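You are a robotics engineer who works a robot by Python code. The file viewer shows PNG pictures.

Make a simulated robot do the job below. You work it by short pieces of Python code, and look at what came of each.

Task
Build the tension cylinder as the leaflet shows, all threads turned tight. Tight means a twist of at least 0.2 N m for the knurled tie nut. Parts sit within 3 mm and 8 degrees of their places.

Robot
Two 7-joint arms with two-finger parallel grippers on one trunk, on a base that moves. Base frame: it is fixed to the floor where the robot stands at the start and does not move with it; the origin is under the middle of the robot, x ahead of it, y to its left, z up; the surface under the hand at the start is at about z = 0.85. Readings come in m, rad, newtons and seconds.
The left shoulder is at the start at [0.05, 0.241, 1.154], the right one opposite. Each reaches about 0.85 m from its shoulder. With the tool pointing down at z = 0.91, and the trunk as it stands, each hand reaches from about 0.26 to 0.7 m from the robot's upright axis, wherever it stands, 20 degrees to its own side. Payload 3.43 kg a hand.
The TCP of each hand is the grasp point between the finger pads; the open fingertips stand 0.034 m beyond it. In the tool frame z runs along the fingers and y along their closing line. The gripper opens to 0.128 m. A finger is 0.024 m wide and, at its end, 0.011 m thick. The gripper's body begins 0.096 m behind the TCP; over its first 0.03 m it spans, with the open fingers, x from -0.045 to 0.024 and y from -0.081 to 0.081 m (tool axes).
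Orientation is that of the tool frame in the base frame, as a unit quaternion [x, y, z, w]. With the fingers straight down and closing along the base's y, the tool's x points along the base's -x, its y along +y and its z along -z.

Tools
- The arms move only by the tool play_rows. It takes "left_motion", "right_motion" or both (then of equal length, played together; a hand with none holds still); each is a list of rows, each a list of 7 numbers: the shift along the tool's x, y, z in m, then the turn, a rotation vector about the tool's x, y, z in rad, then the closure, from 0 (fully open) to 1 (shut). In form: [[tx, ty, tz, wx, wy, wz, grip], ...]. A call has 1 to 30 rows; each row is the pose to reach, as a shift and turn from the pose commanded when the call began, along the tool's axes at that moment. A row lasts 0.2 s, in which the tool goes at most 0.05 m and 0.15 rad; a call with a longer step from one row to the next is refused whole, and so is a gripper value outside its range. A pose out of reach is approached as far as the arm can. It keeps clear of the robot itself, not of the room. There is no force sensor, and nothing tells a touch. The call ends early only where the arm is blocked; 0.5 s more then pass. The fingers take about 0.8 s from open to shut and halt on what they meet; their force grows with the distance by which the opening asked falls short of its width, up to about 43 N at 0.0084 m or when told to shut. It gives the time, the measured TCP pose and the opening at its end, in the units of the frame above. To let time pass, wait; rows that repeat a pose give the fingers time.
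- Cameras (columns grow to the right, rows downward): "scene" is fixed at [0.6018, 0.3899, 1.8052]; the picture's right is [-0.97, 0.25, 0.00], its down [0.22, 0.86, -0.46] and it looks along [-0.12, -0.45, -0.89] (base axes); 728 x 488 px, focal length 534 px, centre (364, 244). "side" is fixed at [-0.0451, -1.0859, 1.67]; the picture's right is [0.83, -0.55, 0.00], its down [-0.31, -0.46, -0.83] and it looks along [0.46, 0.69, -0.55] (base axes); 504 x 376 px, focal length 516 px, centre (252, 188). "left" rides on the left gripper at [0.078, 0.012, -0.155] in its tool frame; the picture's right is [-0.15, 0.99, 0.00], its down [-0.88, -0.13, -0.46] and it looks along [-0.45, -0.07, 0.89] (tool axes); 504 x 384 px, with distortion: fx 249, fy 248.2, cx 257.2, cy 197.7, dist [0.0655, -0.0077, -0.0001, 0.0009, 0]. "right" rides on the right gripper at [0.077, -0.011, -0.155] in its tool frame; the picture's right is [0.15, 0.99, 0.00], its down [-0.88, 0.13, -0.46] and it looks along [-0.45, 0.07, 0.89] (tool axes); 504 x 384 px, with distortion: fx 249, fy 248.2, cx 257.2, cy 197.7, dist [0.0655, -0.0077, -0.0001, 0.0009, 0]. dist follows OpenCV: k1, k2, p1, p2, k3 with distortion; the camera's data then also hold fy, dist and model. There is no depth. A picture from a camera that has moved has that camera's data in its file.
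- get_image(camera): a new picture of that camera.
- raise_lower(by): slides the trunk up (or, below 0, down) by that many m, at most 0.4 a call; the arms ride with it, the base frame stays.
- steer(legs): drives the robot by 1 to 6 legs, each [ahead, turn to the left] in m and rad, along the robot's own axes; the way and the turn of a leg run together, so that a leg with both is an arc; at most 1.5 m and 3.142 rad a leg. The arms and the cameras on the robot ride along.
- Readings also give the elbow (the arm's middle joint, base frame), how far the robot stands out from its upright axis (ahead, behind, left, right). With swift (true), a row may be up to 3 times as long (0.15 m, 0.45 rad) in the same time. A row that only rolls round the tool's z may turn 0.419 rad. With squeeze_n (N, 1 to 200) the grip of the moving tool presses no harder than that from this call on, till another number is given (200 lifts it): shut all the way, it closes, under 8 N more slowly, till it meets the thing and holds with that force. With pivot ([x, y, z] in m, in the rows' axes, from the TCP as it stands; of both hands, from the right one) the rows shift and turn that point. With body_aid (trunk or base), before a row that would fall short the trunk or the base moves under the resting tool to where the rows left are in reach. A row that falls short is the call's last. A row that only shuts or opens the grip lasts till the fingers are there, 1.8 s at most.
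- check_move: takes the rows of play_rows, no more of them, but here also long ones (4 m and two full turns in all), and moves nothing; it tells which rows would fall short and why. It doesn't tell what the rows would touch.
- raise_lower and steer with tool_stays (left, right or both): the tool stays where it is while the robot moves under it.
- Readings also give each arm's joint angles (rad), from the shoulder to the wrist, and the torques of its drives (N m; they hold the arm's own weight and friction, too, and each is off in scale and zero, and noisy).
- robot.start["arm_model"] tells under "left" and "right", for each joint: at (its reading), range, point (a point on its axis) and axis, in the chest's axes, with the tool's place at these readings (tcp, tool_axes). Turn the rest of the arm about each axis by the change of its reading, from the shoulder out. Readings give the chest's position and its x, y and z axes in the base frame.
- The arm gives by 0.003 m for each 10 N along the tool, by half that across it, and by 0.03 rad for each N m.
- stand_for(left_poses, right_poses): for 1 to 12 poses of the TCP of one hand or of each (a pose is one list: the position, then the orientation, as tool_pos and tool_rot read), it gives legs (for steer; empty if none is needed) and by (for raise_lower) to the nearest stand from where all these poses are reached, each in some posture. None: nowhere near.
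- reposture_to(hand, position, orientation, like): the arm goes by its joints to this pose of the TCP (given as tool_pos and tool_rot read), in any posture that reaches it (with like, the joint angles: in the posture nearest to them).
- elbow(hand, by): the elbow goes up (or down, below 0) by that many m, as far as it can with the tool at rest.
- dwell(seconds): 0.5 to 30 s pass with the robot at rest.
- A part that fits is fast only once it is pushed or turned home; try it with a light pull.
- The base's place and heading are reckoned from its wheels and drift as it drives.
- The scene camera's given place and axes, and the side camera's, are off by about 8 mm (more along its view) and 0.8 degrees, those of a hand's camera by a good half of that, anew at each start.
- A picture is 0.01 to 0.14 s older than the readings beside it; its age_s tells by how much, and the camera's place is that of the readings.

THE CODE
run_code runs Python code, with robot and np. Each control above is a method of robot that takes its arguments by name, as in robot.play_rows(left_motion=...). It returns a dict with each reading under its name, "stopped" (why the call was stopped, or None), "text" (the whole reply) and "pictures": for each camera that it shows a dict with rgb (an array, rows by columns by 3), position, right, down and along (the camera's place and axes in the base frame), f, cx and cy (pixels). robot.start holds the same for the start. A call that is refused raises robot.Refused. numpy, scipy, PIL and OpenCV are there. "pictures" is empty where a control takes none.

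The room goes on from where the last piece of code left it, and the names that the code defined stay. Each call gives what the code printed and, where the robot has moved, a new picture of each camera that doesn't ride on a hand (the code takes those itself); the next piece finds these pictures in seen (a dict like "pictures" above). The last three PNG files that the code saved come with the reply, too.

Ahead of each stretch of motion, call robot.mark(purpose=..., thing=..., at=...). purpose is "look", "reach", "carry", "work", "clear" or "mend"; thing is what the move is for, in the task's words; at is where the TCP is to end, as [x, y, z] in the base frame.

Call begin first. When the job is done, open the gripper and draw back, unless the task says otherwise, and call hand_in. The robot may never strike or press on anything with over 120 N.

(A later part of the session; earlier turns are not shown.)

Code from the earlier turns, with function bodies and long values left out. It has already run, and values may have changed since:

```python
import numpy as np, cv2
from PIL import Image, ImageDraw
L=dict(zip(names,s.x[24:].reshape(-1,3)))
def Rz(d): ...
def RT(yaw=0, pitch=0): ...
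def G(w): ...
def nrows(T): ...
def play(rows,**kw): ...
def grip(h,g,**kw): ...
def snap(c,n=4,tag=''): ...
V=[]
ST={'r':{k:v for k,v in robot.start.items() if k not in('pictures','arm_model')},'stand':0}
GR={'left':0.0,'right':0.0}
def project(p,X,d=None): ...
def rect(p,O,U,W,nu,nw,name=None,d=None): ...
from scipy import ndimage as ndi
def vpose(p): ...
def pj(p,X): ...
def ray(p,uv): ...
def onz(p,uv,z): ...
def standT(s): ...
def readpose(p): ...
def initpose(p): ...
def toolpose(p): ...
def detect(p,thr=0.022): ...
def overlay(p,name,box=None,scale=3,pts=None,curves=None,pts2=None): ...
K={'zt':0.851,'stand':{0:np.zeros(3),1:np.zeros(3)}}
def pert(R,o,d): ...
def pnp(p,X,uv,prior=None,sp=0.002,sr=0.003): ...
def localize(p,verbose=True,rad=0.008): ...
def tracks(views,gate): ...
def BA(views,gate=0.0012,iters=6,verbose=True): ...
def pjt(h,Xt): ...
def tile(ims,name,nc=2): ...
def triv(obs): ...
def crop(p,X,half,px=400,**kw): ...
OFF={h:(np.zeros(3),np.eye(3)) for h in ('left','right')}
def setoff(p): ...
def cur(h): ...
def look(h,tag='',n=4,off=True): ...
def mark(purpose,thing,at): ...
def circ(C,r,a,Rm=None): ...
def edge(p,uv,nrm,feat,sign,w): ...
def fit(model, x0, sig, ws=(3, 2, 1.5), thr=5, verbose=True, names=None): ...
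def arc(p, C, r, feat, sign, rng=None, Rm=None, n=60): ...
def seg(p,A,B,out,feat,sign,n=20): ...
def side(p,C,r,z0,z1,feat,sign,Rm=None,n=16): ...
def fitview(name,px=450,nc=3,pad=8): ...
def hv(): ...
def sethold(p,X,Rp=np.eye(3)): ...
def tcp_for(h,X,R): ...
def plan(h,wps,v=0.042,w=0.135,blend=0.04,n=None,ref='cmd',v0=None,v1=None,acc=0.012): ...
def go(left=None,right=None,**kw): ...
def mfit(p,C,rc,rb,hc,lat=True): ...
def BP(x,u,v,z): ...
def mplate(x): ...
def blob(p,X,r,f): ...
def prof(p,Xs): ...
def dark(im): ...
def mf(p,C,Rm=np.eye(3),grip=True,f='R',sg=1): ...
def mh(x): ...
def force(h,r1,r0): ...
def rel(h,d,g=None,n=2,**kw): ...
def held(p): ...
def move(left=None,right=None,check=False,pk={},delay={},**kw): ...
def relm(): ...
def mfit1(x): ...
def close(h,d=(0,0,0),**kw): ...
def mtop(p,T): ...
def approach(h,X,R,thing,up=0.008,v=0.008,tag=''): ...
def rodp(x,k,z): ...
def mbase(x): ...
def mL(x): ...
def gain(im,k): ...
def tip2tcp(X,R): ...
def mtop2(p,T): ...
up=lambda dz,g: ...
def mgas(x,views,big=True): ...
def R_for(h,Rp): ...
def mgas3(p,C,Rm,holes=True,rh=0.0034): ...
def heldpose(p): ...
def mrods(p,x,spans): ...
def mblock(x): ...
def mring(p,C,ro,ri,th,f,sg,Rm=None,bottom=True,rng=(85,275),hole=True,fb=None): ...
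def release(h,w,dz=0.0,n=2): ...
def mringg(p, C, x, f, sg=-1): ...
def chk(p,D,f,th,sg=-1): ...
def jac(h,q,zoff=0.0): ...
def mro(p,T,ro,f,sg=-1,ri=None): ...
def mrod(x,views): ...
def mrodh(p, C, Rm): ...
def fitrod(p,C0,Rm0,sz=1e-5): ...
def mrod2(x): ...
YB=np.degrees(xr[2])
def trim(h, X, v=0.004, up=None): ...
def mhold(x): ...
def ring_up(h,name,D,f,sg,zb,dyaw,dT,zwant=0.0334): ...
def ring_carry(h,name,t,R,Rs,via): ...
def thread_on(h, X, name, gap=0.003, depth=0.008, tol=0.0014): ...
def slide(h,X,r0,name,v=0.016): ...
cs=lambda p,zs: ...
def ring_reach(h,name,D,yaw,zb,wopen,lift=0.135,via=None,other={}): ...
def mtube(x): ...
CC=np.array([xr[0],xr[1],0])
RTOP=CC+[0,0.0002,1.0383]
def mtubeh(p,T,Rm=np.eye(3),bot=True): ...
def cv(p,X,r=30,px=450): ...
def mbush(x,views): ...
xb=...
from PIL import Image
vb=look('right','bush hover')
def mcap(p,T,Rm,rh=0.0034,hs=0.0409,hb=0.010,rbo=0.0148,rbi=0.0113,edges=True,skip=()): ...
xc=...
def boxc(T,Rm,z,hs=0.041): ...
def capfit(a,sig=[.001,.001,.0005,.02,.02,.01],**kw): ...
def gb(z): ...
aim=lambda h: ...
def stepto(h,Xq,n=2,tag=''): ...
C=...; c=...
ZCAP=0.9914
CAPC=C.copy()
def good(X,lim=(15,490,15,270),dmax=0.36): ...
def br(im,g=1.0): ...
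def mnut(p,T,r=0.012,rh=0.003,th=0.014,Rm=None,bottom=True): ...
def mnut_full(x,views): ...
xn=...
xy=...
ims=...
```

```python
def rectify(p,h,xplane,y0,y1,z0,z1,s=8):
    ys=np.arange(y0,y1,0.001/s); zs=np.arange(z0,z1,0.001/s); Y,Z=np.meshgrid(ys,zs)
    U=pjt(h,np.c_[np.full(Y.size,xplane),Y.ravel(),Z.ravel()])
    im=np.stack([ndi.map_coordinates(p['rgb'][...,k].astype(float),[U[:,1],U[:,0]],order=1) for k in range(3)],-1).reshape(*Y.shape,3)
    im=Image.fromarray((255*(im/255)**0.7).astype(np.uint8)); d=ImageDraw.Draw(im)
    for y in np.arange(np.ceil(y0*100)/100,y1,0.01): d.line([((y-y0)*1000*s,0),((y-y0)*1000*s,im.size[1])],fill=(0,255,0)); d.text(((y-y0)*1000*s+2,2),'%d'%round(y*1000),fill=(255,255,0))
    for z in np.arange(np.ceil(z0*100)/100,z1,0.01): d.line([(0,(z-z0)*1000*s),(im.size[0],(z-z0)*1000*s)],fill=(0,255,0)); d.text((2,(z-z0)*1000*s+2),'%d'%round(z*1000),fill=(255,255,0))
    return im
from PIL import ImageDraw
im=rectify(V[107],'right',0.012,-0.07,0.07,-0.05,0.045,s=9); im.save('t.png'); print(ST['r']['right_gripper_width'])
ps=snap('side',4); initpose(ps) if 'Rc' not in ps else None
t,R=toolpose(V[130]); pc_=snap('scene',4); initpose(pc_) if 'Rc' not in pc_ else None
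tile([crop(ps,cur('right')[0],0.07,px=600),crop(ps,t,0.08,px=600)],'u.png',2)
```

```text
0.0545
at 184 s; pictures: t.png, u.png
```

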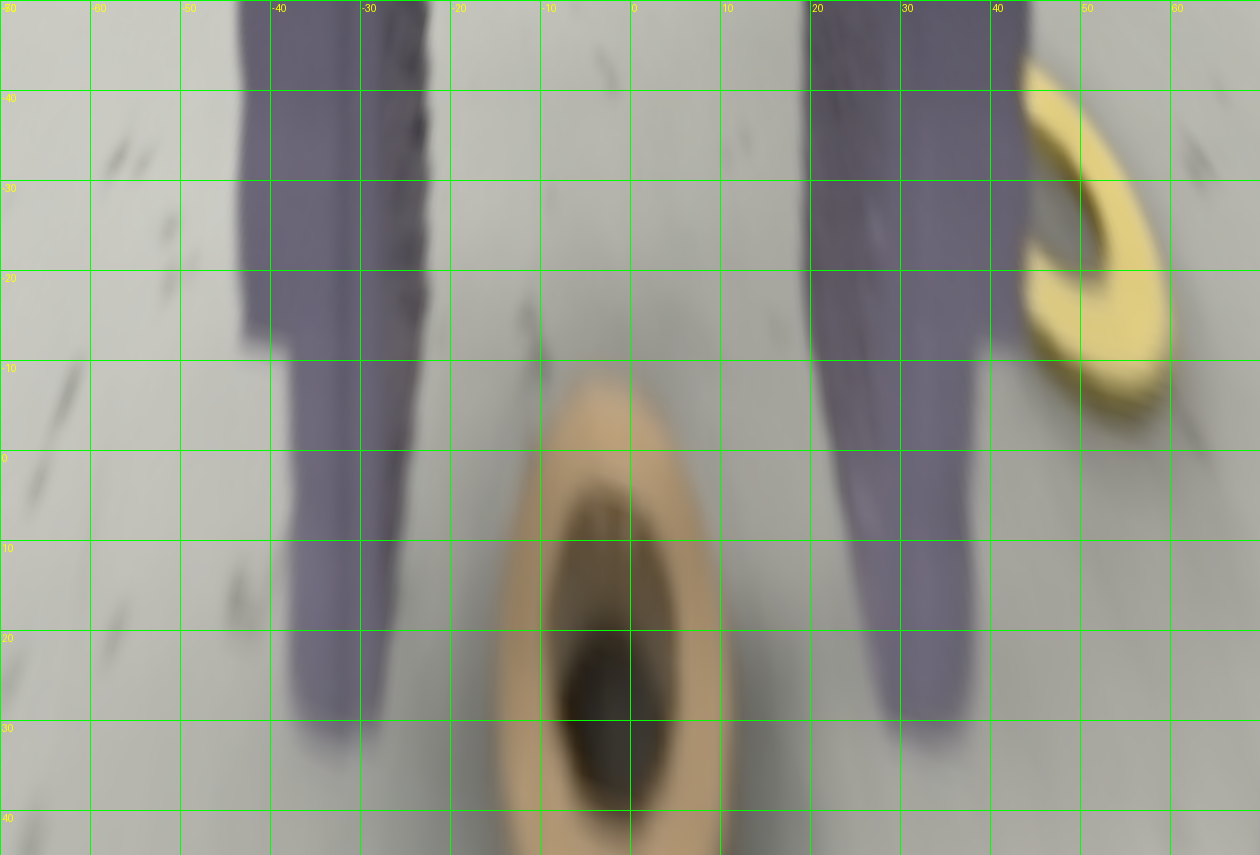

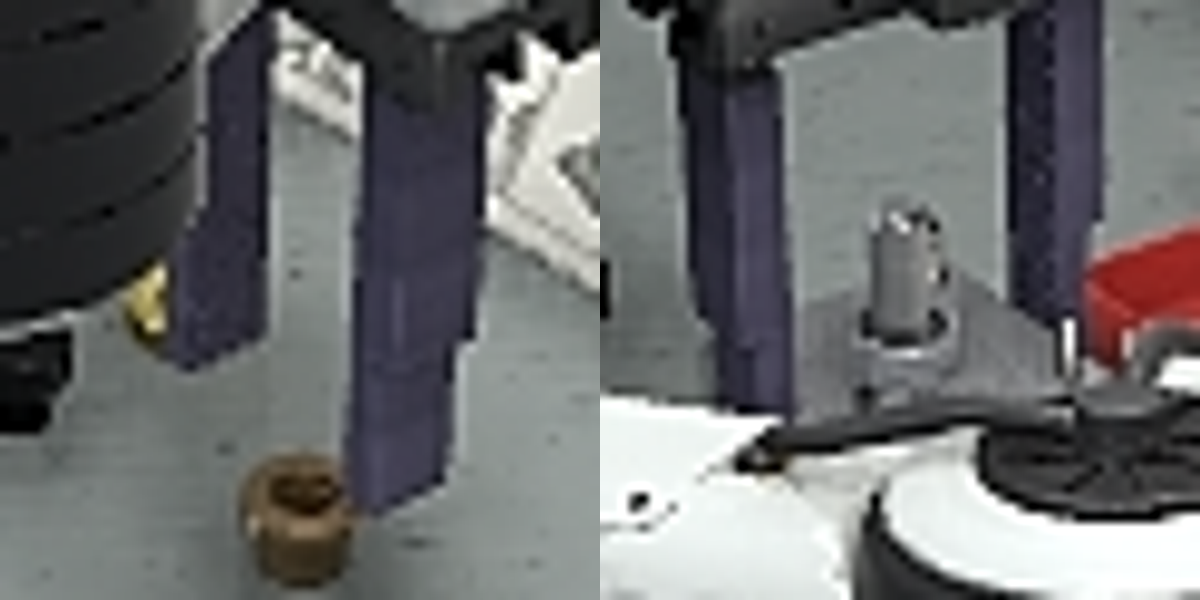

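```python
t,R=toolpose(c); mark('clear','top cap',t+[0,0,0.08])
release('left',0.102,dz=0.0042)
tl,Rl=cur('left')
x=fit(lambda x:mbush([x[0],x[1],*xb[2:]],[vb]),xb[:2],[.002,.002]); 
Rb=cur('right')[1]; pb=np.array([xb[0],xb[1],xb[2]-0.0043+0.0343])
NH=0.025; Rn=RT(0); pn=np.array([xn[0],xn[1],xn[2]-0.011+0.0343])
mark('reach','knurled tie nut',pn)
W=dict(left=[(tl+[0,0,0.085],Rl,None,0.03),(np.array([0.435,-0.01,1.09]),RT(-25),G(0.05)),(pn+[0,0,0.10],Rn),(pn+[0,0,0.025],Rn,None,0.02)])
go(**W,blend=0.03)
vn=look('left','nutC hover')
mark('reach','brass bush',pb)
go(right=[(pb+[0,0,0.006],Rb,None,0.012),(pb,Rb,None,0.006)])
g=look('right','bush around')
x=fit(lambda x:mnut(vn,np.array([x[0],x[1],xn[2]]),*xn[3:6]),xn[:2],[.002,.002]); t,R=toolpose(vn); print('nut in tool',R.T@(np.array([x[0],x[1],xn[2]])-t))
t,R=toolpose(g); print('bush in tool',R.T@(xb[:3]-t))
Image.fromarray(np.hstack([vn['rgb'],g['rgb']])).resize((1512,576)).save('t.png')
```

```text
open 0.1022
fit [ 564.38 -320.05] sd [0.04 0.04] res [(28, 0.14), (40, 0.17), (20, 0.35)]
view 133 left n 76 / 97 med px 0.10 vs reading mm [ 0.74  0.91 -0.14] mrad [-1.5 -1.1 -0.4]
  tool [ 0.4141 -0.0218  0.924 ] ypr [-0.14  0.29  0.08] off mm [ 0.77 -1.37  0.08] mrad [ 3.   4.2 -3.9]
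view 134 right n 82 / 98 med px 0.11 vs reading mm [ 0.29 -0.1  -0.57] mrad [-0.5  0.4 -0. ]
  tool [ 0.5643 -0.3209  0.9007] ypr [ 3.   -0.03 -0.1 ] off mm [ 0.79 -0.45 -1.59] mrad [-2.8  1.5  4. ]
fit [414.71 -19.57] sd [0.05 0.05] res [(26, 0.1), (24, 0.1), (8, 0.29), (8, 0.33)]
nut in tool [-0.0009  0.0021  0.0478]
bush in tool [-0.0001  0.0008  0.0293]
at 190 s; pictures: scene, side, t.png
```

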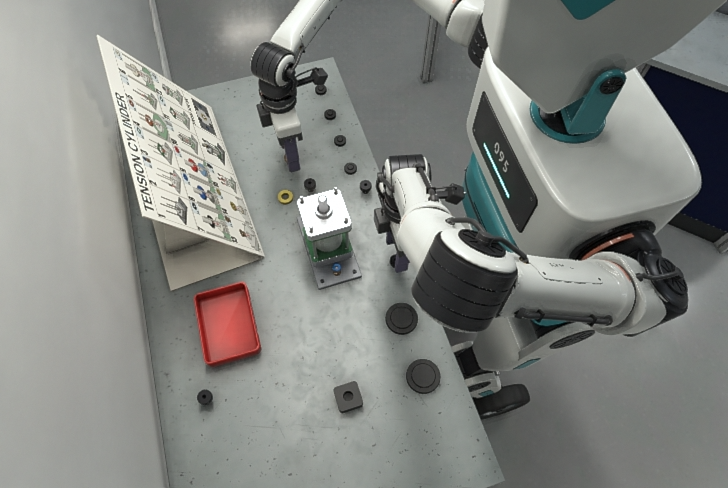

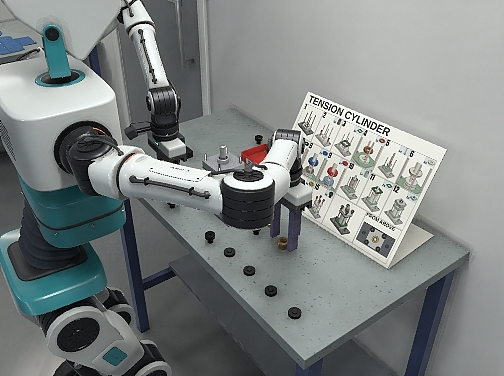

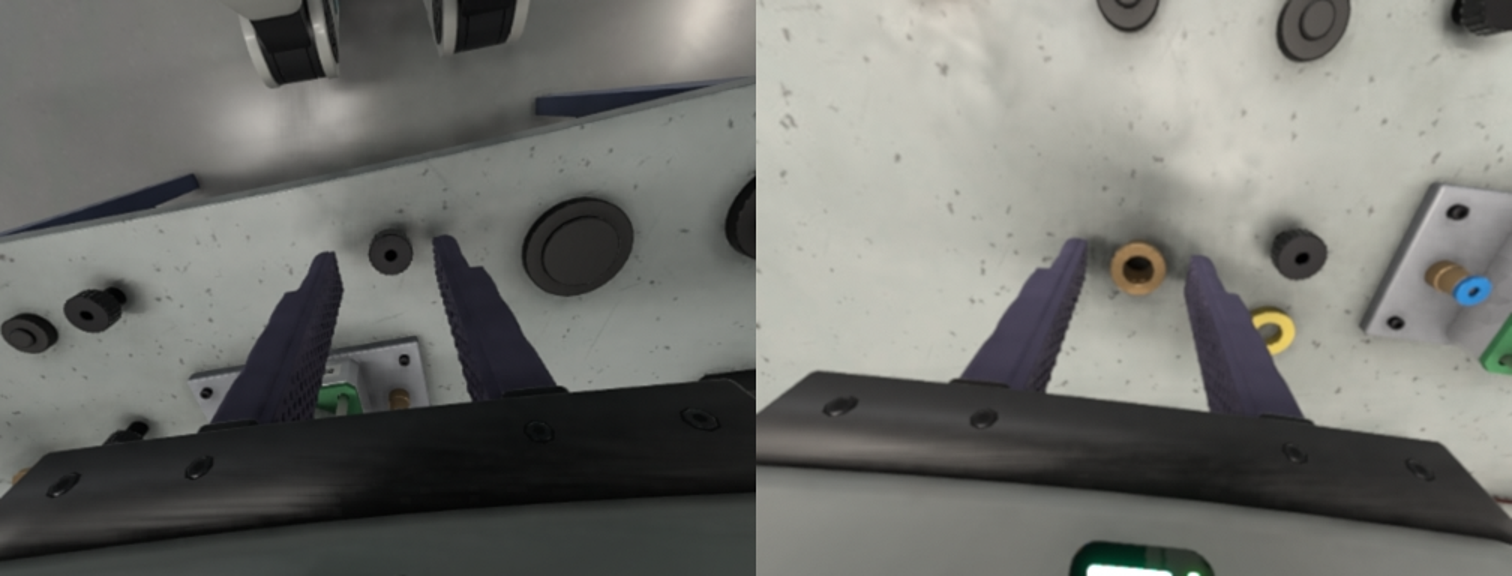

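```python
NC=np.array([x[0],x[1],xn[2]]); pn=NC+[0,0,-0.011+0.0343]
mark('reach','knurled tie nut',pn)
wl=[(pn+[0,0,0.010]-OFF['left'][0],OFF['left'][1].T@Rn,None,0.012),(pn-OFF['left'][0],OFF['left'][1].T@Rn,None,0.006)]
rl=plan('left',wl); d=[0.0,0.0006,-0.0006]
rr=[d+[0,0,0,GR['right']]]+[d+[0,0,0,1.0]]*(max(len(rl),5)-1); rl=rl+[rl[-1]]*(len(rr)-len(rl))
r=play({'left':rl,'right':rr}); print(r['right_gripper_width'])
gn=look('left','nutC around'); t,R=toolpose(gn); dT=R.T@(NC-t); print('nut in tool',dT)
g=look('right','bush grip')
x=fit(lambda x:[arc(g,[x[0],x[1],xb[2]],xb[3],'yel',-1,(122,238)),arc(g,[x[0],x[1],xb[2]],xb[4],'lum',1,None,n=40),arc(g,[x[0],x[1],xb[2]],xb[3],'lum',-1,(-55,55))],xb[:2],[.002,.002])
HB=xb[2]-K['zt']; sethold(g,[x[0],x[1],K['zt']]); print(HB,ST['r']['right_gripper_width'])
fitview('t.png',px=600)
```

```text
0.0286
view 135 left n 68 / 75 med px 0.10 vs reading mm [ 0.25  0.43 -0.24] mrad [-1.  -1.2 -0. ]
  tool [ 0.4153 -0.0182  0.9002] ypr [ 0.36 -0.24 -0.08] off mm [ 1.33 -0.05  0.8 ] mrad [1.7 0.1 2.4]
nut in tool [ 0.0007 -0.0013  0.024 ]
view 136 right n 84 / 102 med px 0.11 vs reading mm [ 0.08 -0.33  0.6 ] mrad [ 0.7  0.3 -0.5]
  tool [ 0.5645 -0.3201  0.9015] ypr [ 3.   -0.09 -0.1 ] off mm [ 0.95 -0.3  -1.41] mrad [-2.8  0.4  4. ]
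fit [ 564.39 -319.77] sd [0.05 0.05] res [(19, 0.1), (40, 0.21), (15, 0.8)]
hold [0.0001 0.0004 0.0507]
0.020615183690526617 0.0286
at 191 s; pictures: scene, side, t.png
```

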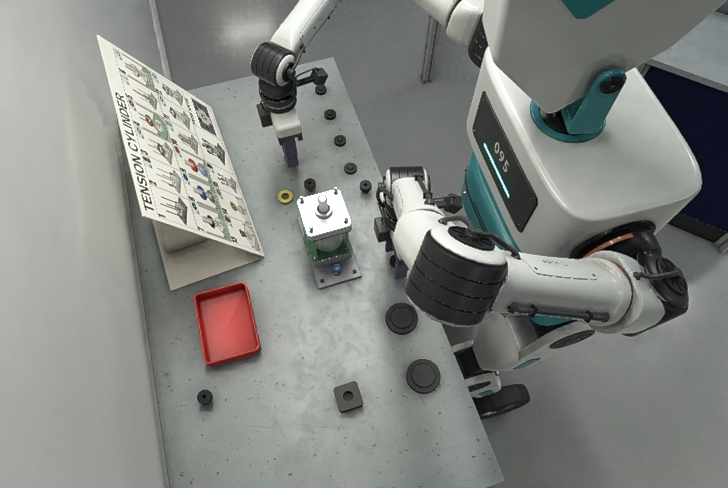

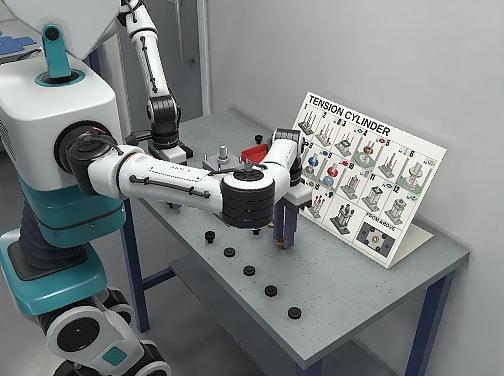

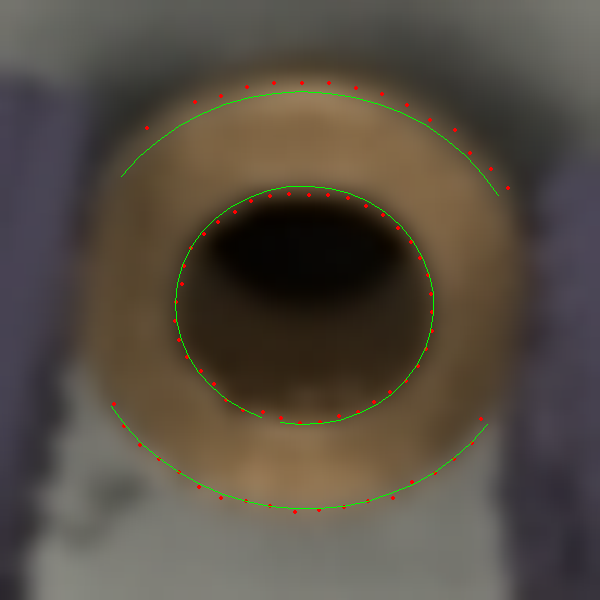

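```python
gb_=g
close('left',[0.0004,-0.0011,0.0005])
gn=look('left','nutC grip')
def mnutg(p,T,Rm=None): return [arc(p,T,xn[3],'lum',1,(125,235),Rm),arc(p,T,xn[4],'lum',1,None,Rm,n=24),arc(p,T-(np.array([0,0,1.]) if Rm is None else Rm[:,2])*xn[5],xn[3],'lum',1,(-50,50),Rm)]
x=fit(lambda x:mnutg(gn,np.array([x[0],x[1],xn[2]])),NC[:2],[.002,.002]); print('shift',x-NC[:2])
NH=xn[2]-K['zt']; sethold(gn,[x[0],x[1],K['zt']])
ims=fitview(None,px=500)
xp=fit(lambda x:[arc(V[i],[x[0],x[1],1.0378],0.0057,'lum',-1,(60,300),n=40) for i in (129,130)],RTOP[:2],[.002,.002]); print('rod top',xp-CC[:2])
tile(ims+fitview(None,px=500),'t.png',3)
```

```text
width 0.0221 t 192.2
view 137 left n 81 / 98 med px 0.09 vs reading mm [ 0.4   0.67 -0.17] mrad [-0.6 -0.3 -0.5]
  tool [ 0.4145 -0.0201  0.8991] ypr [ 0.3  -0.25 -0.04] off mm [ 0.98 -0.82  0.18] mrad [ 2.4 -0.1  1.3]
fit [414.64 -20.17] sd [0.05 0.07] res [(16, 0.17), (24, 0.32), (5, 0.09)]
shift [-0.0001 -0.0006]
hold [ 0.0001 -0.      0.0483]
fit [534.66 -93.84] sd [0.04 0.04] res [(26, 0.22), (26, 0.17)]
rod top [-0.0004 -0.0005]
at 192 s; pictures: scene, side, t.png
```

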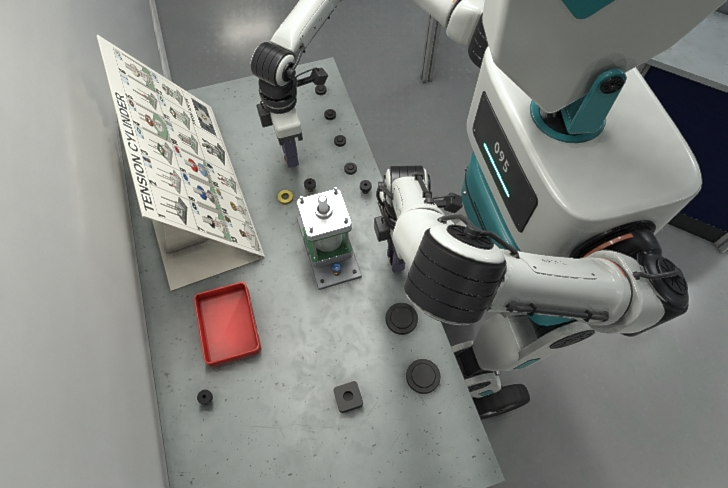

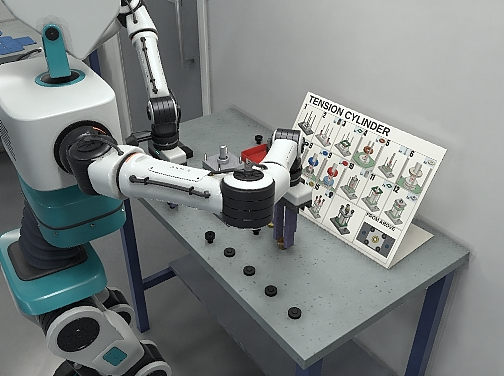

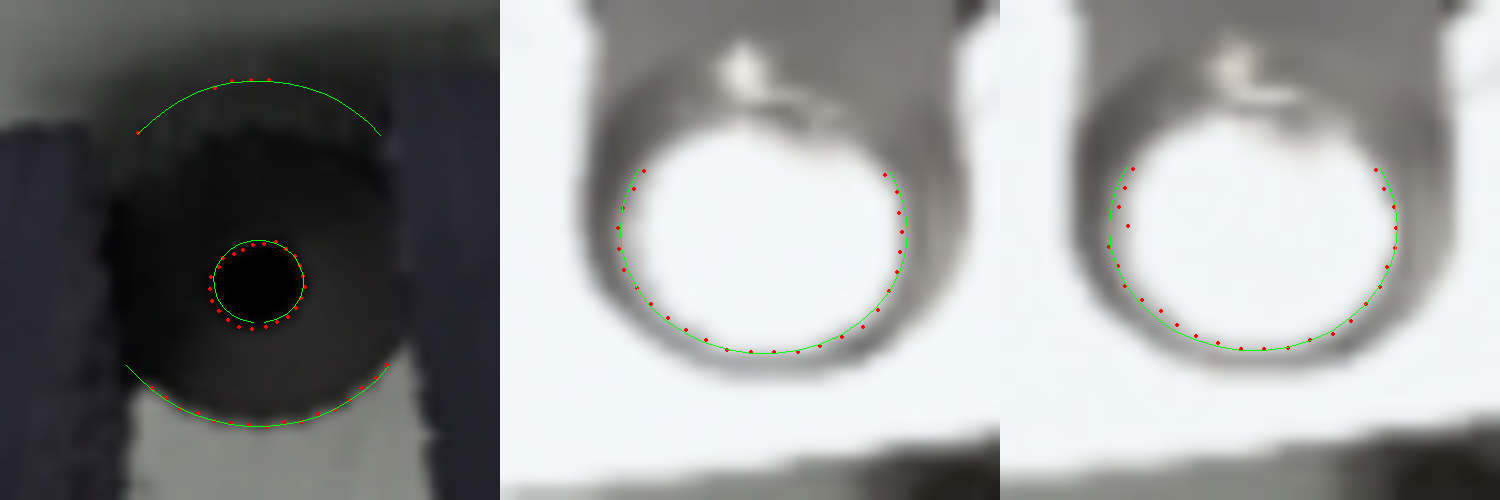

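```python
RT2=np.array([CC[0]-0.0002,CC[1]-0.0005,1.0380])
tl,Rl=toolpose(gn); t,R=toolpose(gb_); Rs=R_for('right',np.eye(3))
hov=tcp_for('right',RT2+[0,0,0.012],Rs); wait=np.array([0.485,0.17,1.09])
mark('carry','brass bush',hov)
go(left=[(tl+[0,0,0.04],Rl,None,0.02),(np.array([0.435,0.06,1.04]),RT(20)),(wait,RT(60))],
   right=[(t+[0,0,0.035],R,None,0.02),(np.array([0.55,-0.20,1.115]),Rs),(hov+[0.002,-0.015,0.025],Rs),(hov,Rs,None,0.012)],delay={'right':2},blend=0.04)
a=look('right','bush hover'); print(held(a)-RT2)
print(ST['r']['left_joint angles'])
Image.fromarray(a['rgb']).resize((1008,768)).save('t.png')
```

```text
view 138 right n 164 / 190 med px 0.11 vs reading mm [-1.01 -0.18  0.4 ] mrad [-0.2 -0.7  0.1]
  tool [ 0.5352 -0.0942  1.1007] ypr [ 2.99 -0.17 -0.09] off mm [ 1.28 -0.28 -1.38] mrad [-2.5 -1.1  3.9]
[0.0004 0.     0.012 ]
[2.496, 0.707, -2.107, 2.056, 2.225, -1.41, 2.149]
at 196 s; pictures: scene, side, t.png
```

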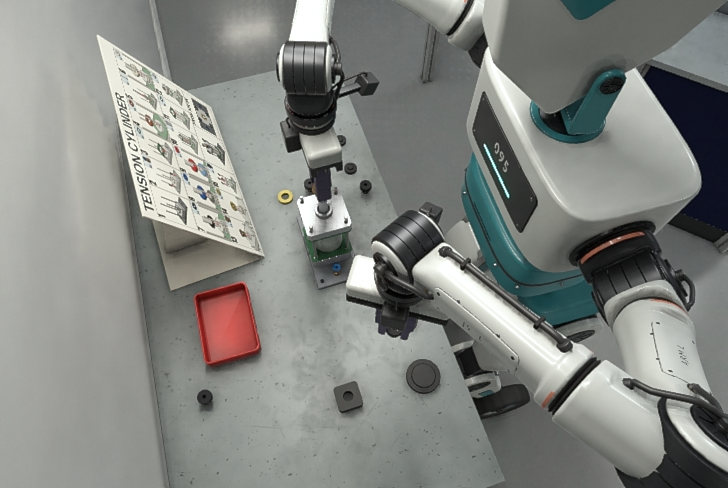

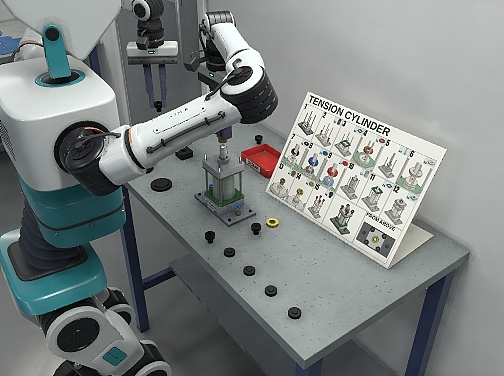

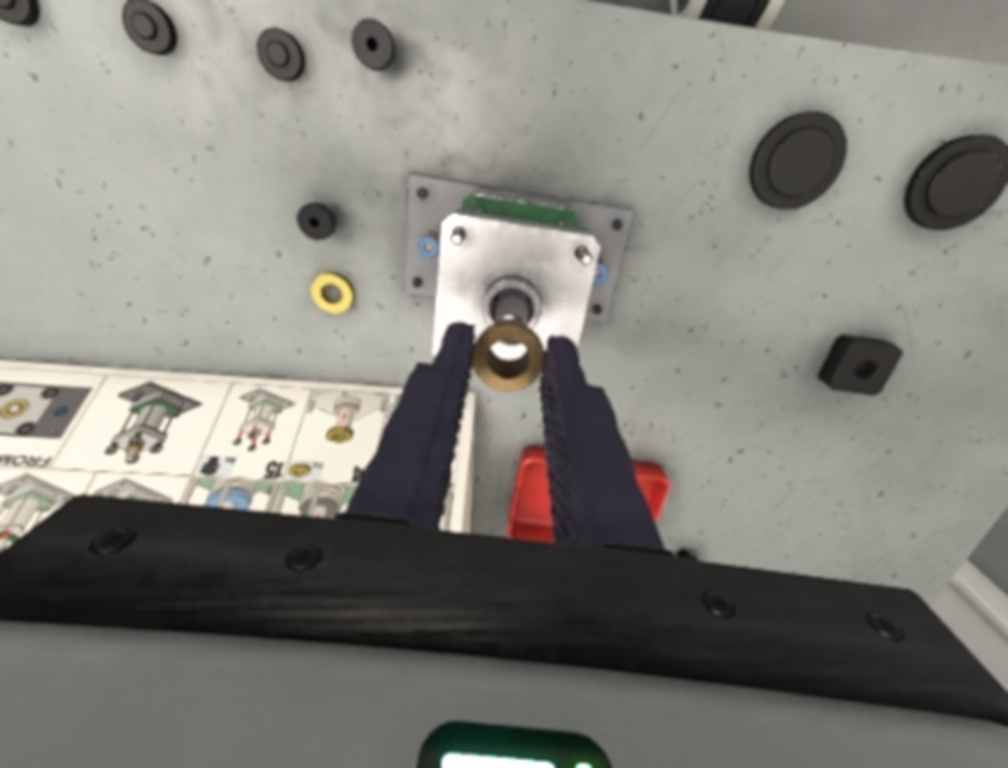

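```python
def capm(p,x): 
    T=np.array([x[0],x[1],x[3]]); Rm=Rz(np.degrees(x[2])); M=[]
    for n_,t_ in ((-Rm[:,0],Rm[:,1]),(Rm[:,1],Rm[:,0]),(-Rm[:,1],Rm[:,0])):
        Cq=T+n_*xc[5]; M.append(seg(p,Cq-0.033*t_,Cq+(0.033 if abs(t_[1])>0.5 else 0.02)*t_,n_,'lum',-1))
    M.append(arc(p,T+[0,0,xc[6]],xc[8],'lum',1,(-100,100),n=40)); return M
xk=fit(lambda x:capm(a,x),[*CAPC[:2],np.radians(YB),ZCAP],[.002,.002,.02,.0007]); print('cap',xk[:2]-CC[:2],xk[3])
fitview('t.png',px=600)
r0=ST['r']
trim('right',RT2+[0,0,-0.008],v=0.006,up=0.016); c=look('right','bush on',off=False); F=force('right',ST['r'],r0); e=held(c)-RT2+[0,0,0.008]; print(np.round(e*1000,2),F)
assert e[2]<0.002 and F[2]<5
setoff(c); ZB=ZCAP+0.0118; BORE=np.array([xk[0],xk[1],ZB])
mid=np.r_[(RT2[:2]+BORE[:2])/2,ZB]
p,F=slide('right',mid+[0,0,0.003],r0,'bush',v=0.012); print(held(p)-BORE)
```

```text
fit [535.02 -93.64  48.2  992.17] sd [0.07 0.04 2.01 0.26] res [(20, 0.07), (19, 0.08), (20, 0.09), (22, 0.07)]
cap [-0.     -0.0003] 0.9921699602967766
view 139 right n 164 / 198 med px 0.11 vs reading mm [-0.07  0.03 -0.54] mrad [ 0.7 -0.2 -0.6]
[-0.57 -0.17  0.24] [ 0.0433 -0.4024  0.5921]
  tool [ 0.5343 -0.0944  1.0809] ypr [ 3.01 -0.18 -0.06] off mm [ 0.7  -0.48 -1.14] mrad [-1.9 -1.3  4.3]
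view 140 right n 166 / 194 med px 0.10 vs reading mm [-0.26 -0.13 -0.19] mrad [ 0.1 -0.2 -0.2]
down err [0.29 1.04 0.18] F [ 0.6  0.  -0.2]
[0.0002 0.0009 0.0032]
at 198 s; pictures: scene, side, t.png
```

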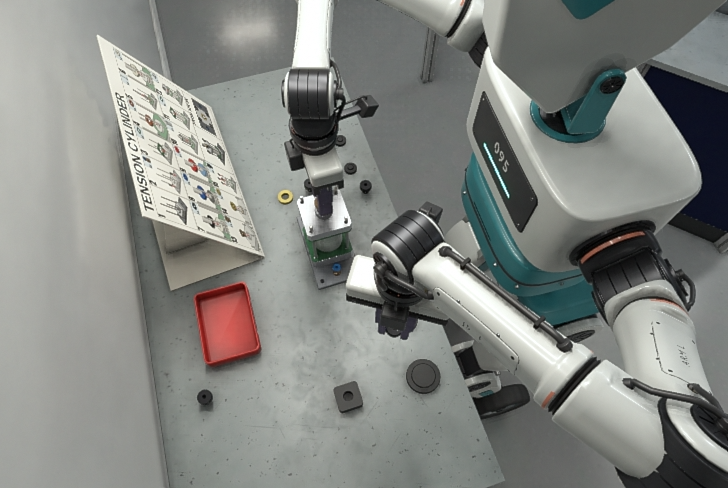

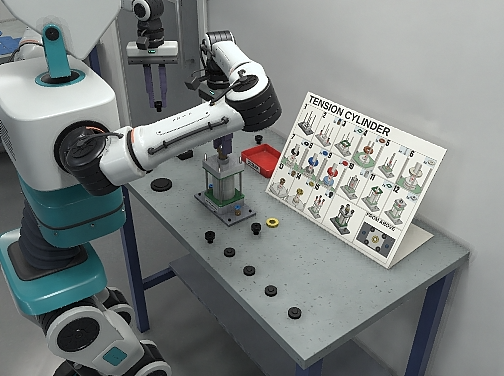

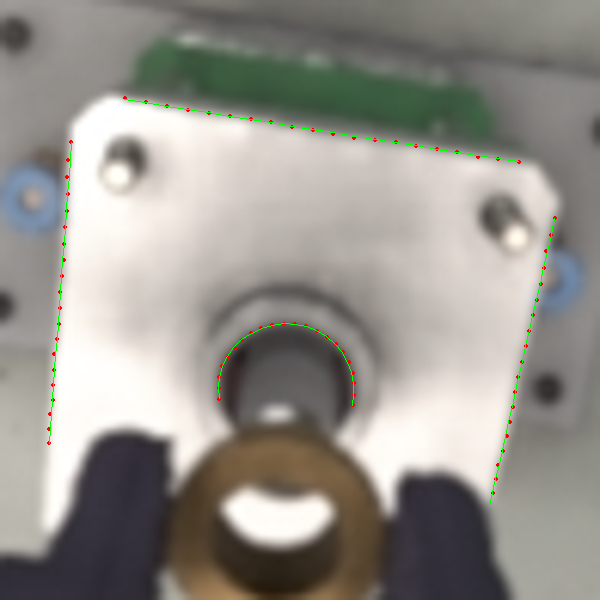

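```python
setoff(p); r0=ST['r']; e=held(p)-BORE
trim('right',BORE+[0.3*e[0],0.3*e[1],-0.004],v=0.003,up=0.0055)
c=look('right','bush in',off=False); F=force('right',ST['r'],r0); e=held(c)-BORE; print(np.round(e*1000,2),F)
if e[2]<-0.0027 and F[2]<5:
    c,C,F=stepto('right',np.r_[aim('right')[:2],ZB-0.013],2)
    if C[2]<ZB-0.0115 and F[2]<5: c,C,F=stepto('right',np.r_[aim('right')[:2],ZB-0.020],2)
print((held(c)-BORE)*1000)
Image.fromarray(c['rgb']).resize((1008,768)).save('t.png')
```

```text
tool [ 0.5352 -0.0931  1.057 ] ypr [ 3.   -0.16 -0.09] off mm [ 1.01  0.58 -0.96] mrad [-2.5 -0.8  4.1]
view 141 right n 165 / 198 med px 0.11 vs reading mm [-0.49  0.33  0.36] mrad [ 0.2 -0.6 -0.4]
[-0.39 -0.36 -3.85] [-0.0539  0.3811 -0.0351]
view 142 right n 169 / 201 med px 0.10 vs reading mm [ 0.1  -0.01  0.06] mrad [-0.4  1.3 -0.6]
  at [ -0.21  -1.01 991.55] aim [  0.03  -0.   990.2 ] ypr [-0.02 -0.11  0.12] F [-0.3  1.6  0.5]
view 143 right n 170 / 198 med px 0.10 vs reading mm [ 0.49 -0.04 -0.64] mrad [ 1.3  0.5 -0.1]
  at [  0.29  -0.85 987.6 ] aim [  0.03  -0.   983.2 ] ypr [-0.02 -0.2   0.09] F [-0.3  0.9  9.2]
[  0.327   -0.5742 -15.5952]
at 201 s; pictures: scene, side, t.png
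```

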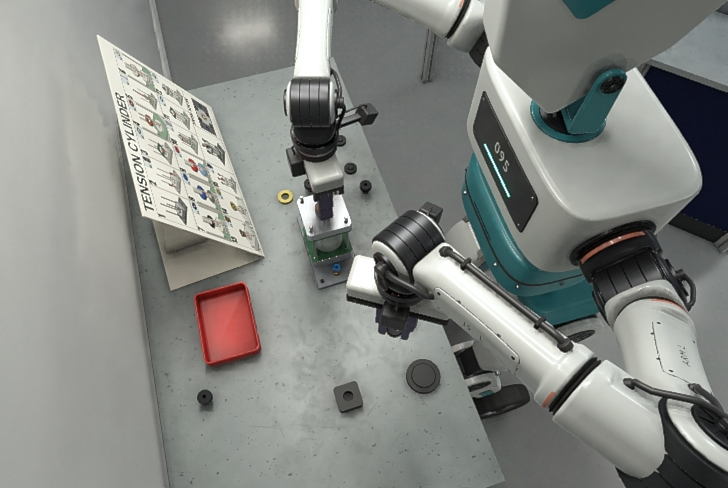

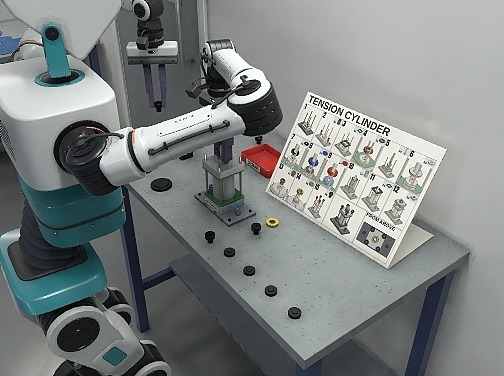

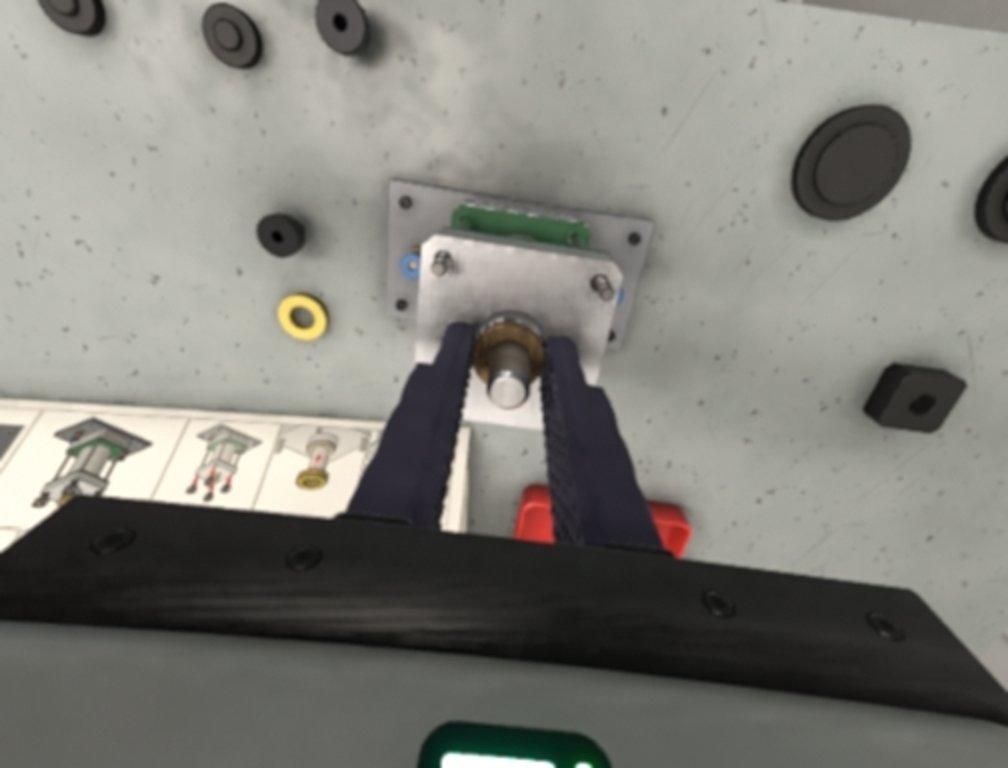

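```python
vsb=[V[i] for i in (45,46,106,105,36,53)]
def mfl(x):
    M=[]
    for q in vsb:
        M+=[arc(q,x[:3],x[3],'yel',-1,(110,250)),arc(q,x[:3],x[4],'lum',1,None,n=40),arc(q,x[:3],x[3],'lum',-1,(-50,50)),arc(q,x[:3]-[0,0,x[5]],x[3],'lum',1,(58,85),n=100),arc(q,x[:3]-[0,0,x[5]],x[3],'lum',1,(-85,-58),n=100),arc(q,[x[0],x[1],x[7]],x[6],'yel',-1,(-60,60))]
    return M
xf=fit(mfl,[*xb,0.0045,0.011,K['zt']],[.001,.001,.001,.0005,.0005,.002,.001,.0003],ws=(2,1.5,1.2))
# brightness profile down the near side of the flange
for q in vsb[:4]:
    d=q['oc']-xb[:3]; a0=np.arctan2(d[1],d[0]); zs=np.arange(0.002,-0.0101,-0.001); pr=[]
    for z in zs:
        U=pj(q,circ(xb[:3]+[0,0,z],0.0149,a0+np.radians(np.linspace(-25,25,15)))); pr.append(ndi.map_coordinates(q['rgb'][...,0].astype(float),[U[:,1],U[:,0]],order=3).mean())
    print(q['id'],np.round(pr).astype(int))
ps=snap('side',8); initpose(ps) if 'Rc' not in ps else None
tile([crop(c,np.r_[BORE[:2],1.006],0.024,px=600,curves=[pj(c,circ(np.r_[BORE[:2],ZB],0.016,np.linspace(0,6.3,60))),pj(c,circ(held(c)+[0,0,HB],0.0149,np.linspace(0,6.3,60)))]),crop(ps,np.r_[BORE[:2],1.006],0.04,px=600)],'t.png',2)
```

```text
fit [ 564.31 -320.13  871.48   14.77    8.27    5.32   10.01  851.26] sd [0.03 0.02 0.03 0.02 0.02 0.17 0.16 0.22] res [(23, 0.13), (40, 0.24), (16, 0.29), (7, 0.28), (7, 0.07), (19, 0.27), (23, 0.13), (40, 0.22), (16, 0.12), (7, 0.34), (6, 0.15), (19, 0.27)]
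45 [198 191 167 136 118 111 102  91  85  82  82  81  81]
46 [196 188 164 135 119 113 103  90  83  81  81  81  81]
106 [197 179 149 122 107  99  89  76  68  65  65  65  64]
105 [196 179 150 121 105  97  88  76  67  65  65  65  64]
at 201 s; pictures: t.png
```

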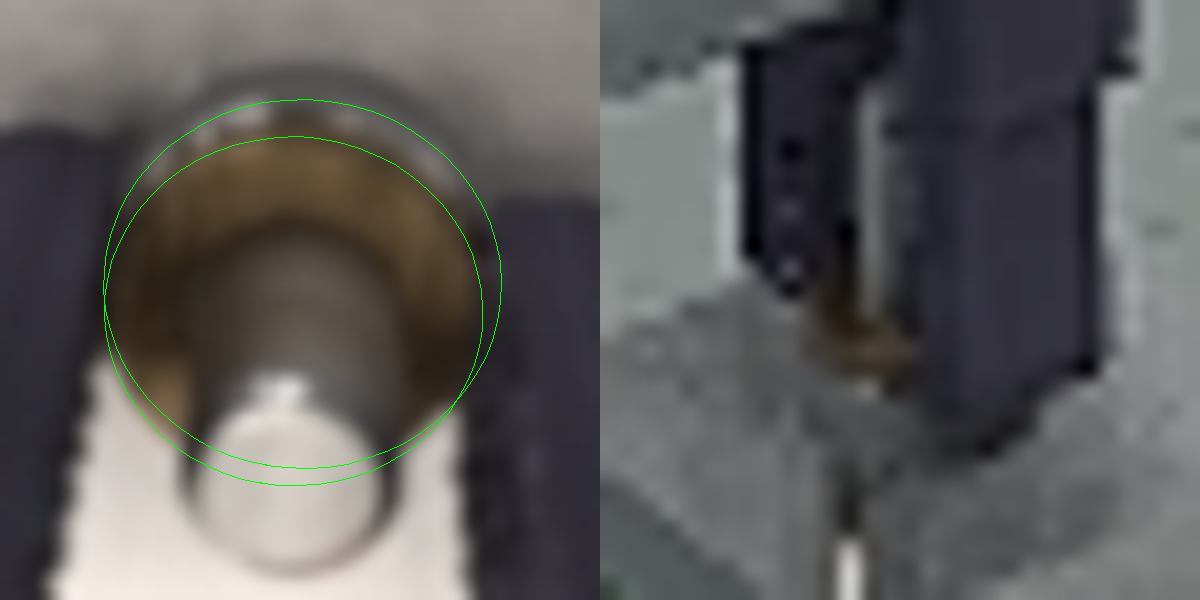

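```python
ZFL=1.0082
t,R=toolpose(c); mark('clear','brass bush',t+[0,0,0.05])
release('right',0.052,dz=0.0038)
tr,Rr=cur('right'); Rw=RT(-20); zb=K['zt']; pw=np.array([xy[0],xy[1],zb+0.0338+0.0012])
mark('reach','yellow wiper ring',pw)
go(right=[(tr+[0,0,0.06],Rr,None,0.025),(np.array([0.588,-0.22,1.085]),Rw),(pw+[0,0,0.10],Rw),(pw+[0,0,0.02],Rw,None,0.02)],blend=0.03)
vw=look('right','wiper hover')
def mwip(q,T): return [arc(q,T,xy[3],'yel',-1,(122,238)),arc(q,T,xy[4],'lum',1,None,n=40),arc(q,T,xy[3],'lum',-1,(-55,55))]
x=fit(lambda x:mwip(vw,np.array([x[0],x[1],xy[2]])),xy[:2],[.002,.002]); YW=np.array([x[0],x[1],xy[2]]); t,R=toolpose(vw); print('in tool',R.T@(YW-t))
Image.fromarray(vw['rgb']).resize((1008,768)).save('t.png')
```

```text
open 0.0525
view 145 right n 77 / 81 med px 0.10 vs reading mm [-0.05 -0.11 -0.92] mrad [ 1.7  0.4 -0.4]
  tool [ 0.5949 -0.2334  0.9052] ypr [-20.2    0.18  -0.03] off mm [ 0.21 -1.21 -1.57] mrad [-2.   2.4  0.7]
fit [ 595.76 -231.63] sd [0.05 0.07] res [(19, 0.14), (40, 0.46), (18, 0.21)]
in tool [-0.0003  0.002   0.0459]
at 205 s; pictures: scene, side, t.png
```

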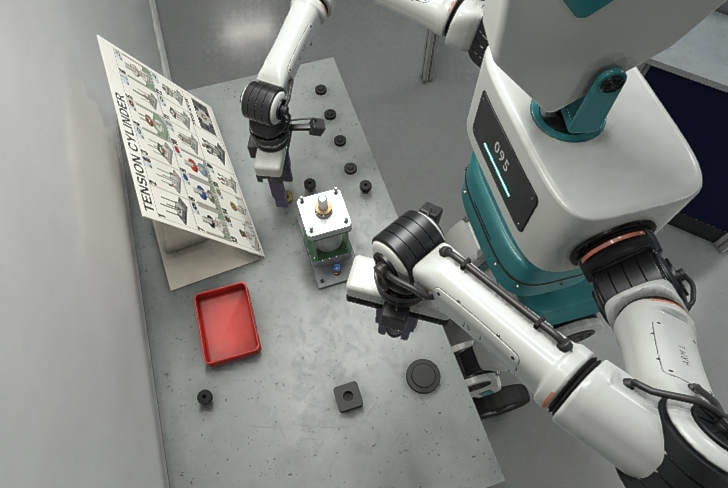

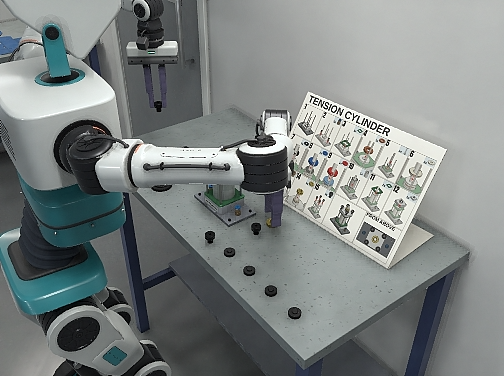

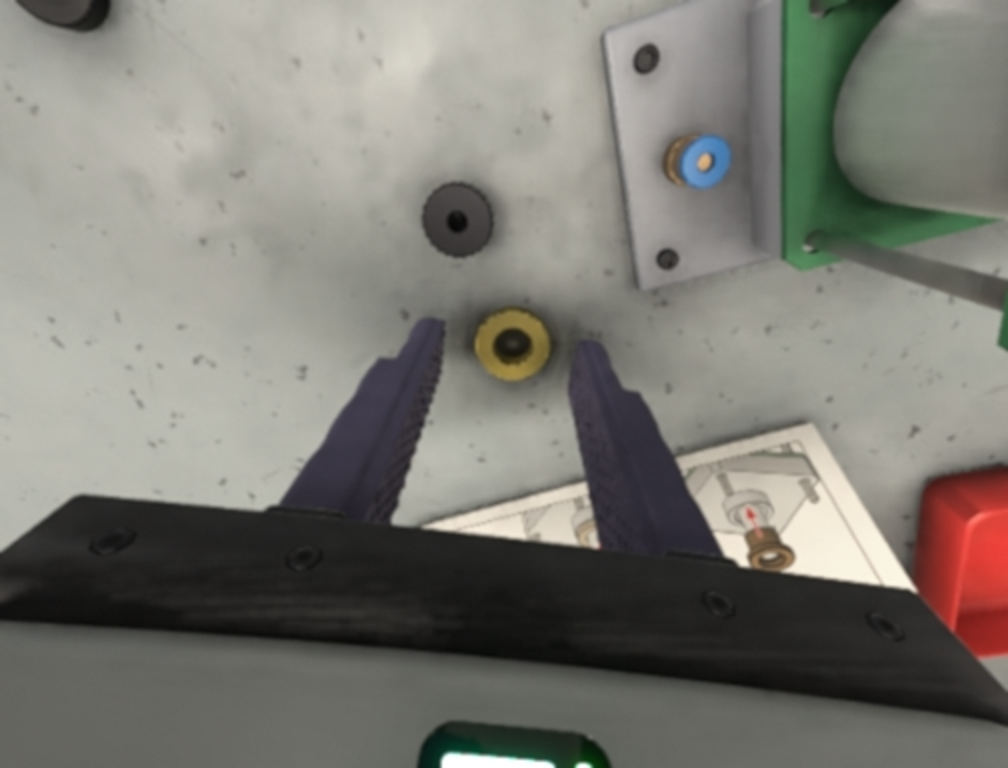

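```python
Rw=cur('right')[1]; e=cur('right')[0]-YW; pw=np.array([YW[0]+0.25*e[0],YW[1]+0.25*e[1],zb+0.0343+0.0022])
go(right=[(pw+[0,0,0.008],Rw,None,0.012),(pw,Rw,None,0.005)])
g=look('right','wiper around'); t,R=toolpose(g); dT=R.T@(np.array([YW[0],YW[1],zb])-t); print('in tool',dT)
assert abs(dT[0])<0.003 and abs(dT[1])<0.003
sh=np.array([dT[0]*0.7,dT[1]*0.8,max(0,dT[2]-0.0362)])
close('right',sh if np.linalg.norm(sh)>0.0007 else (0,0,0))
g=look('right','wiper grip')
x=fit(lambda x:mwip(g,np.array([x[0],x[1],xy[2]])),YW[:2],[.002,.002]); print('shift',x-YW[:2]); HW=0.008; sethold(g,[x[0],x[1],xy[2]-HW])
fitview('t.png',px=500)
```

```text
view 146 right n 70 / 75 med px 0.12 vs reading mm [-0.6  -0.45  0.42] mrad [ 2.6 -0.4 -0.5]
  tool [ 0.5953 -0.2315  0.8881] ypr [-20.23   0.24  -0.05] off mm [-0.02 -0.63 -0.8 ] mrad [-1.9  3.3  0.2]
in tool [-0.0006  0.0001  0.0373]
width 0.0304 t 207.0
view 147 right n 67 / 71 med px 0.12 vs reading mm [ 0.63 -0.71  0.48] mrad [ 1.6  0.5 -0.5]
  tool [ 0.5966 -0.2317  0.8875] ypr [-20.17   0.21  -0.05] off mm [ 0.83 -0.74 -0.38] mrad [-2.   2.9  1.2]
fit [ 596.16 -231.68] sd [0.05 0.06] res [(19, 0.18), (37, 0.45), (18, 0.29)]
shift [ 0.0004 -0.0001]
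hold [ 0.0003 -0.0001  0.0361]
at 207 s; pictures: scene, side, t.png
```

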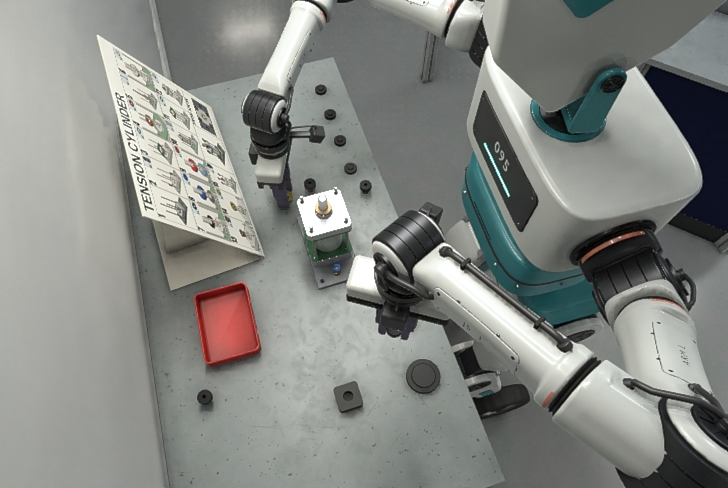

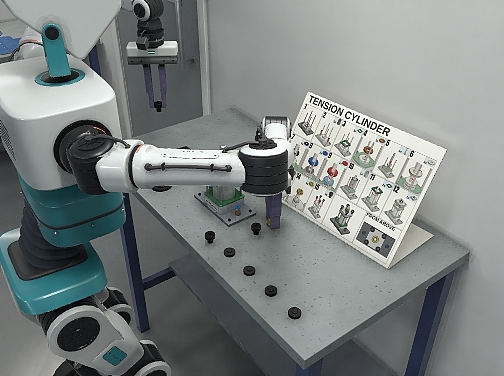

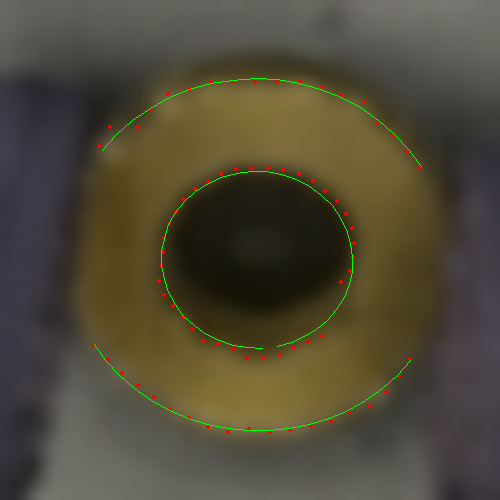

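```python
xp=fit(lambda x:[arc(V[i],[x[0],x[1],1.0378],0.0057,'lum',-1,(60,300),n=40) for i in (142,143)],RT2[:2],[.002,.002]); print('rod top',xp-CC[:2])
RT3=np.array([xp[0],xp[1],1.038])
t,R=toolpose(g); Rs=R_for('right',np.eye(3)); hov=tcp_for('right',RT3+[0,0,0.010],Rs)
mark('carry','yellow wiper ring',hov)
go(right=[(t+[0,0,0.03],R,None,0.02),(t+[0,-0.002,0.15],Rs),(hov+[0.025,-0.06,0.028],Rs),(hov+[0.002,-0.006,0.022],Rs),(hov,Rs,None,0.012)],blend=0.03)
a=look('right','wiper hover2'); print(held(a)-RT3)
x=fit(lambda x:mwip(a,held(a)+[x[0],x[1],HW]),[0,0],[.002,.002])
Image.fromarray(a['rgb']).resize((1008,768)).save('t.png')
```

```text
fit [535.22 -93.85] sd [0.07 0.06] res [(22, 0.23), (21, 0.37)]
rod top [ 0.0002 -0.0005]
view 148 right n 152 / 212 med px 0.11 vs reading mm [-0.03 -1.33 -0.44] mrad [ 1.4  0.1 -0.1]
  tool [ 0.5352 -0.093   1.084 ] ypr [-20.16   0.18  -0.04] off mm [ 0.38  0.09 -0.45] mrad [-2.1  2.4  1.3]
[-0.0004  0.0008  0.0099]
fit [-0.39 -0.64] sd [0.06 0.09] res [(17, 0.34), (15, 0.41), (6, 0.21)]
at 210 s; pictures: scene, side, t.png
```

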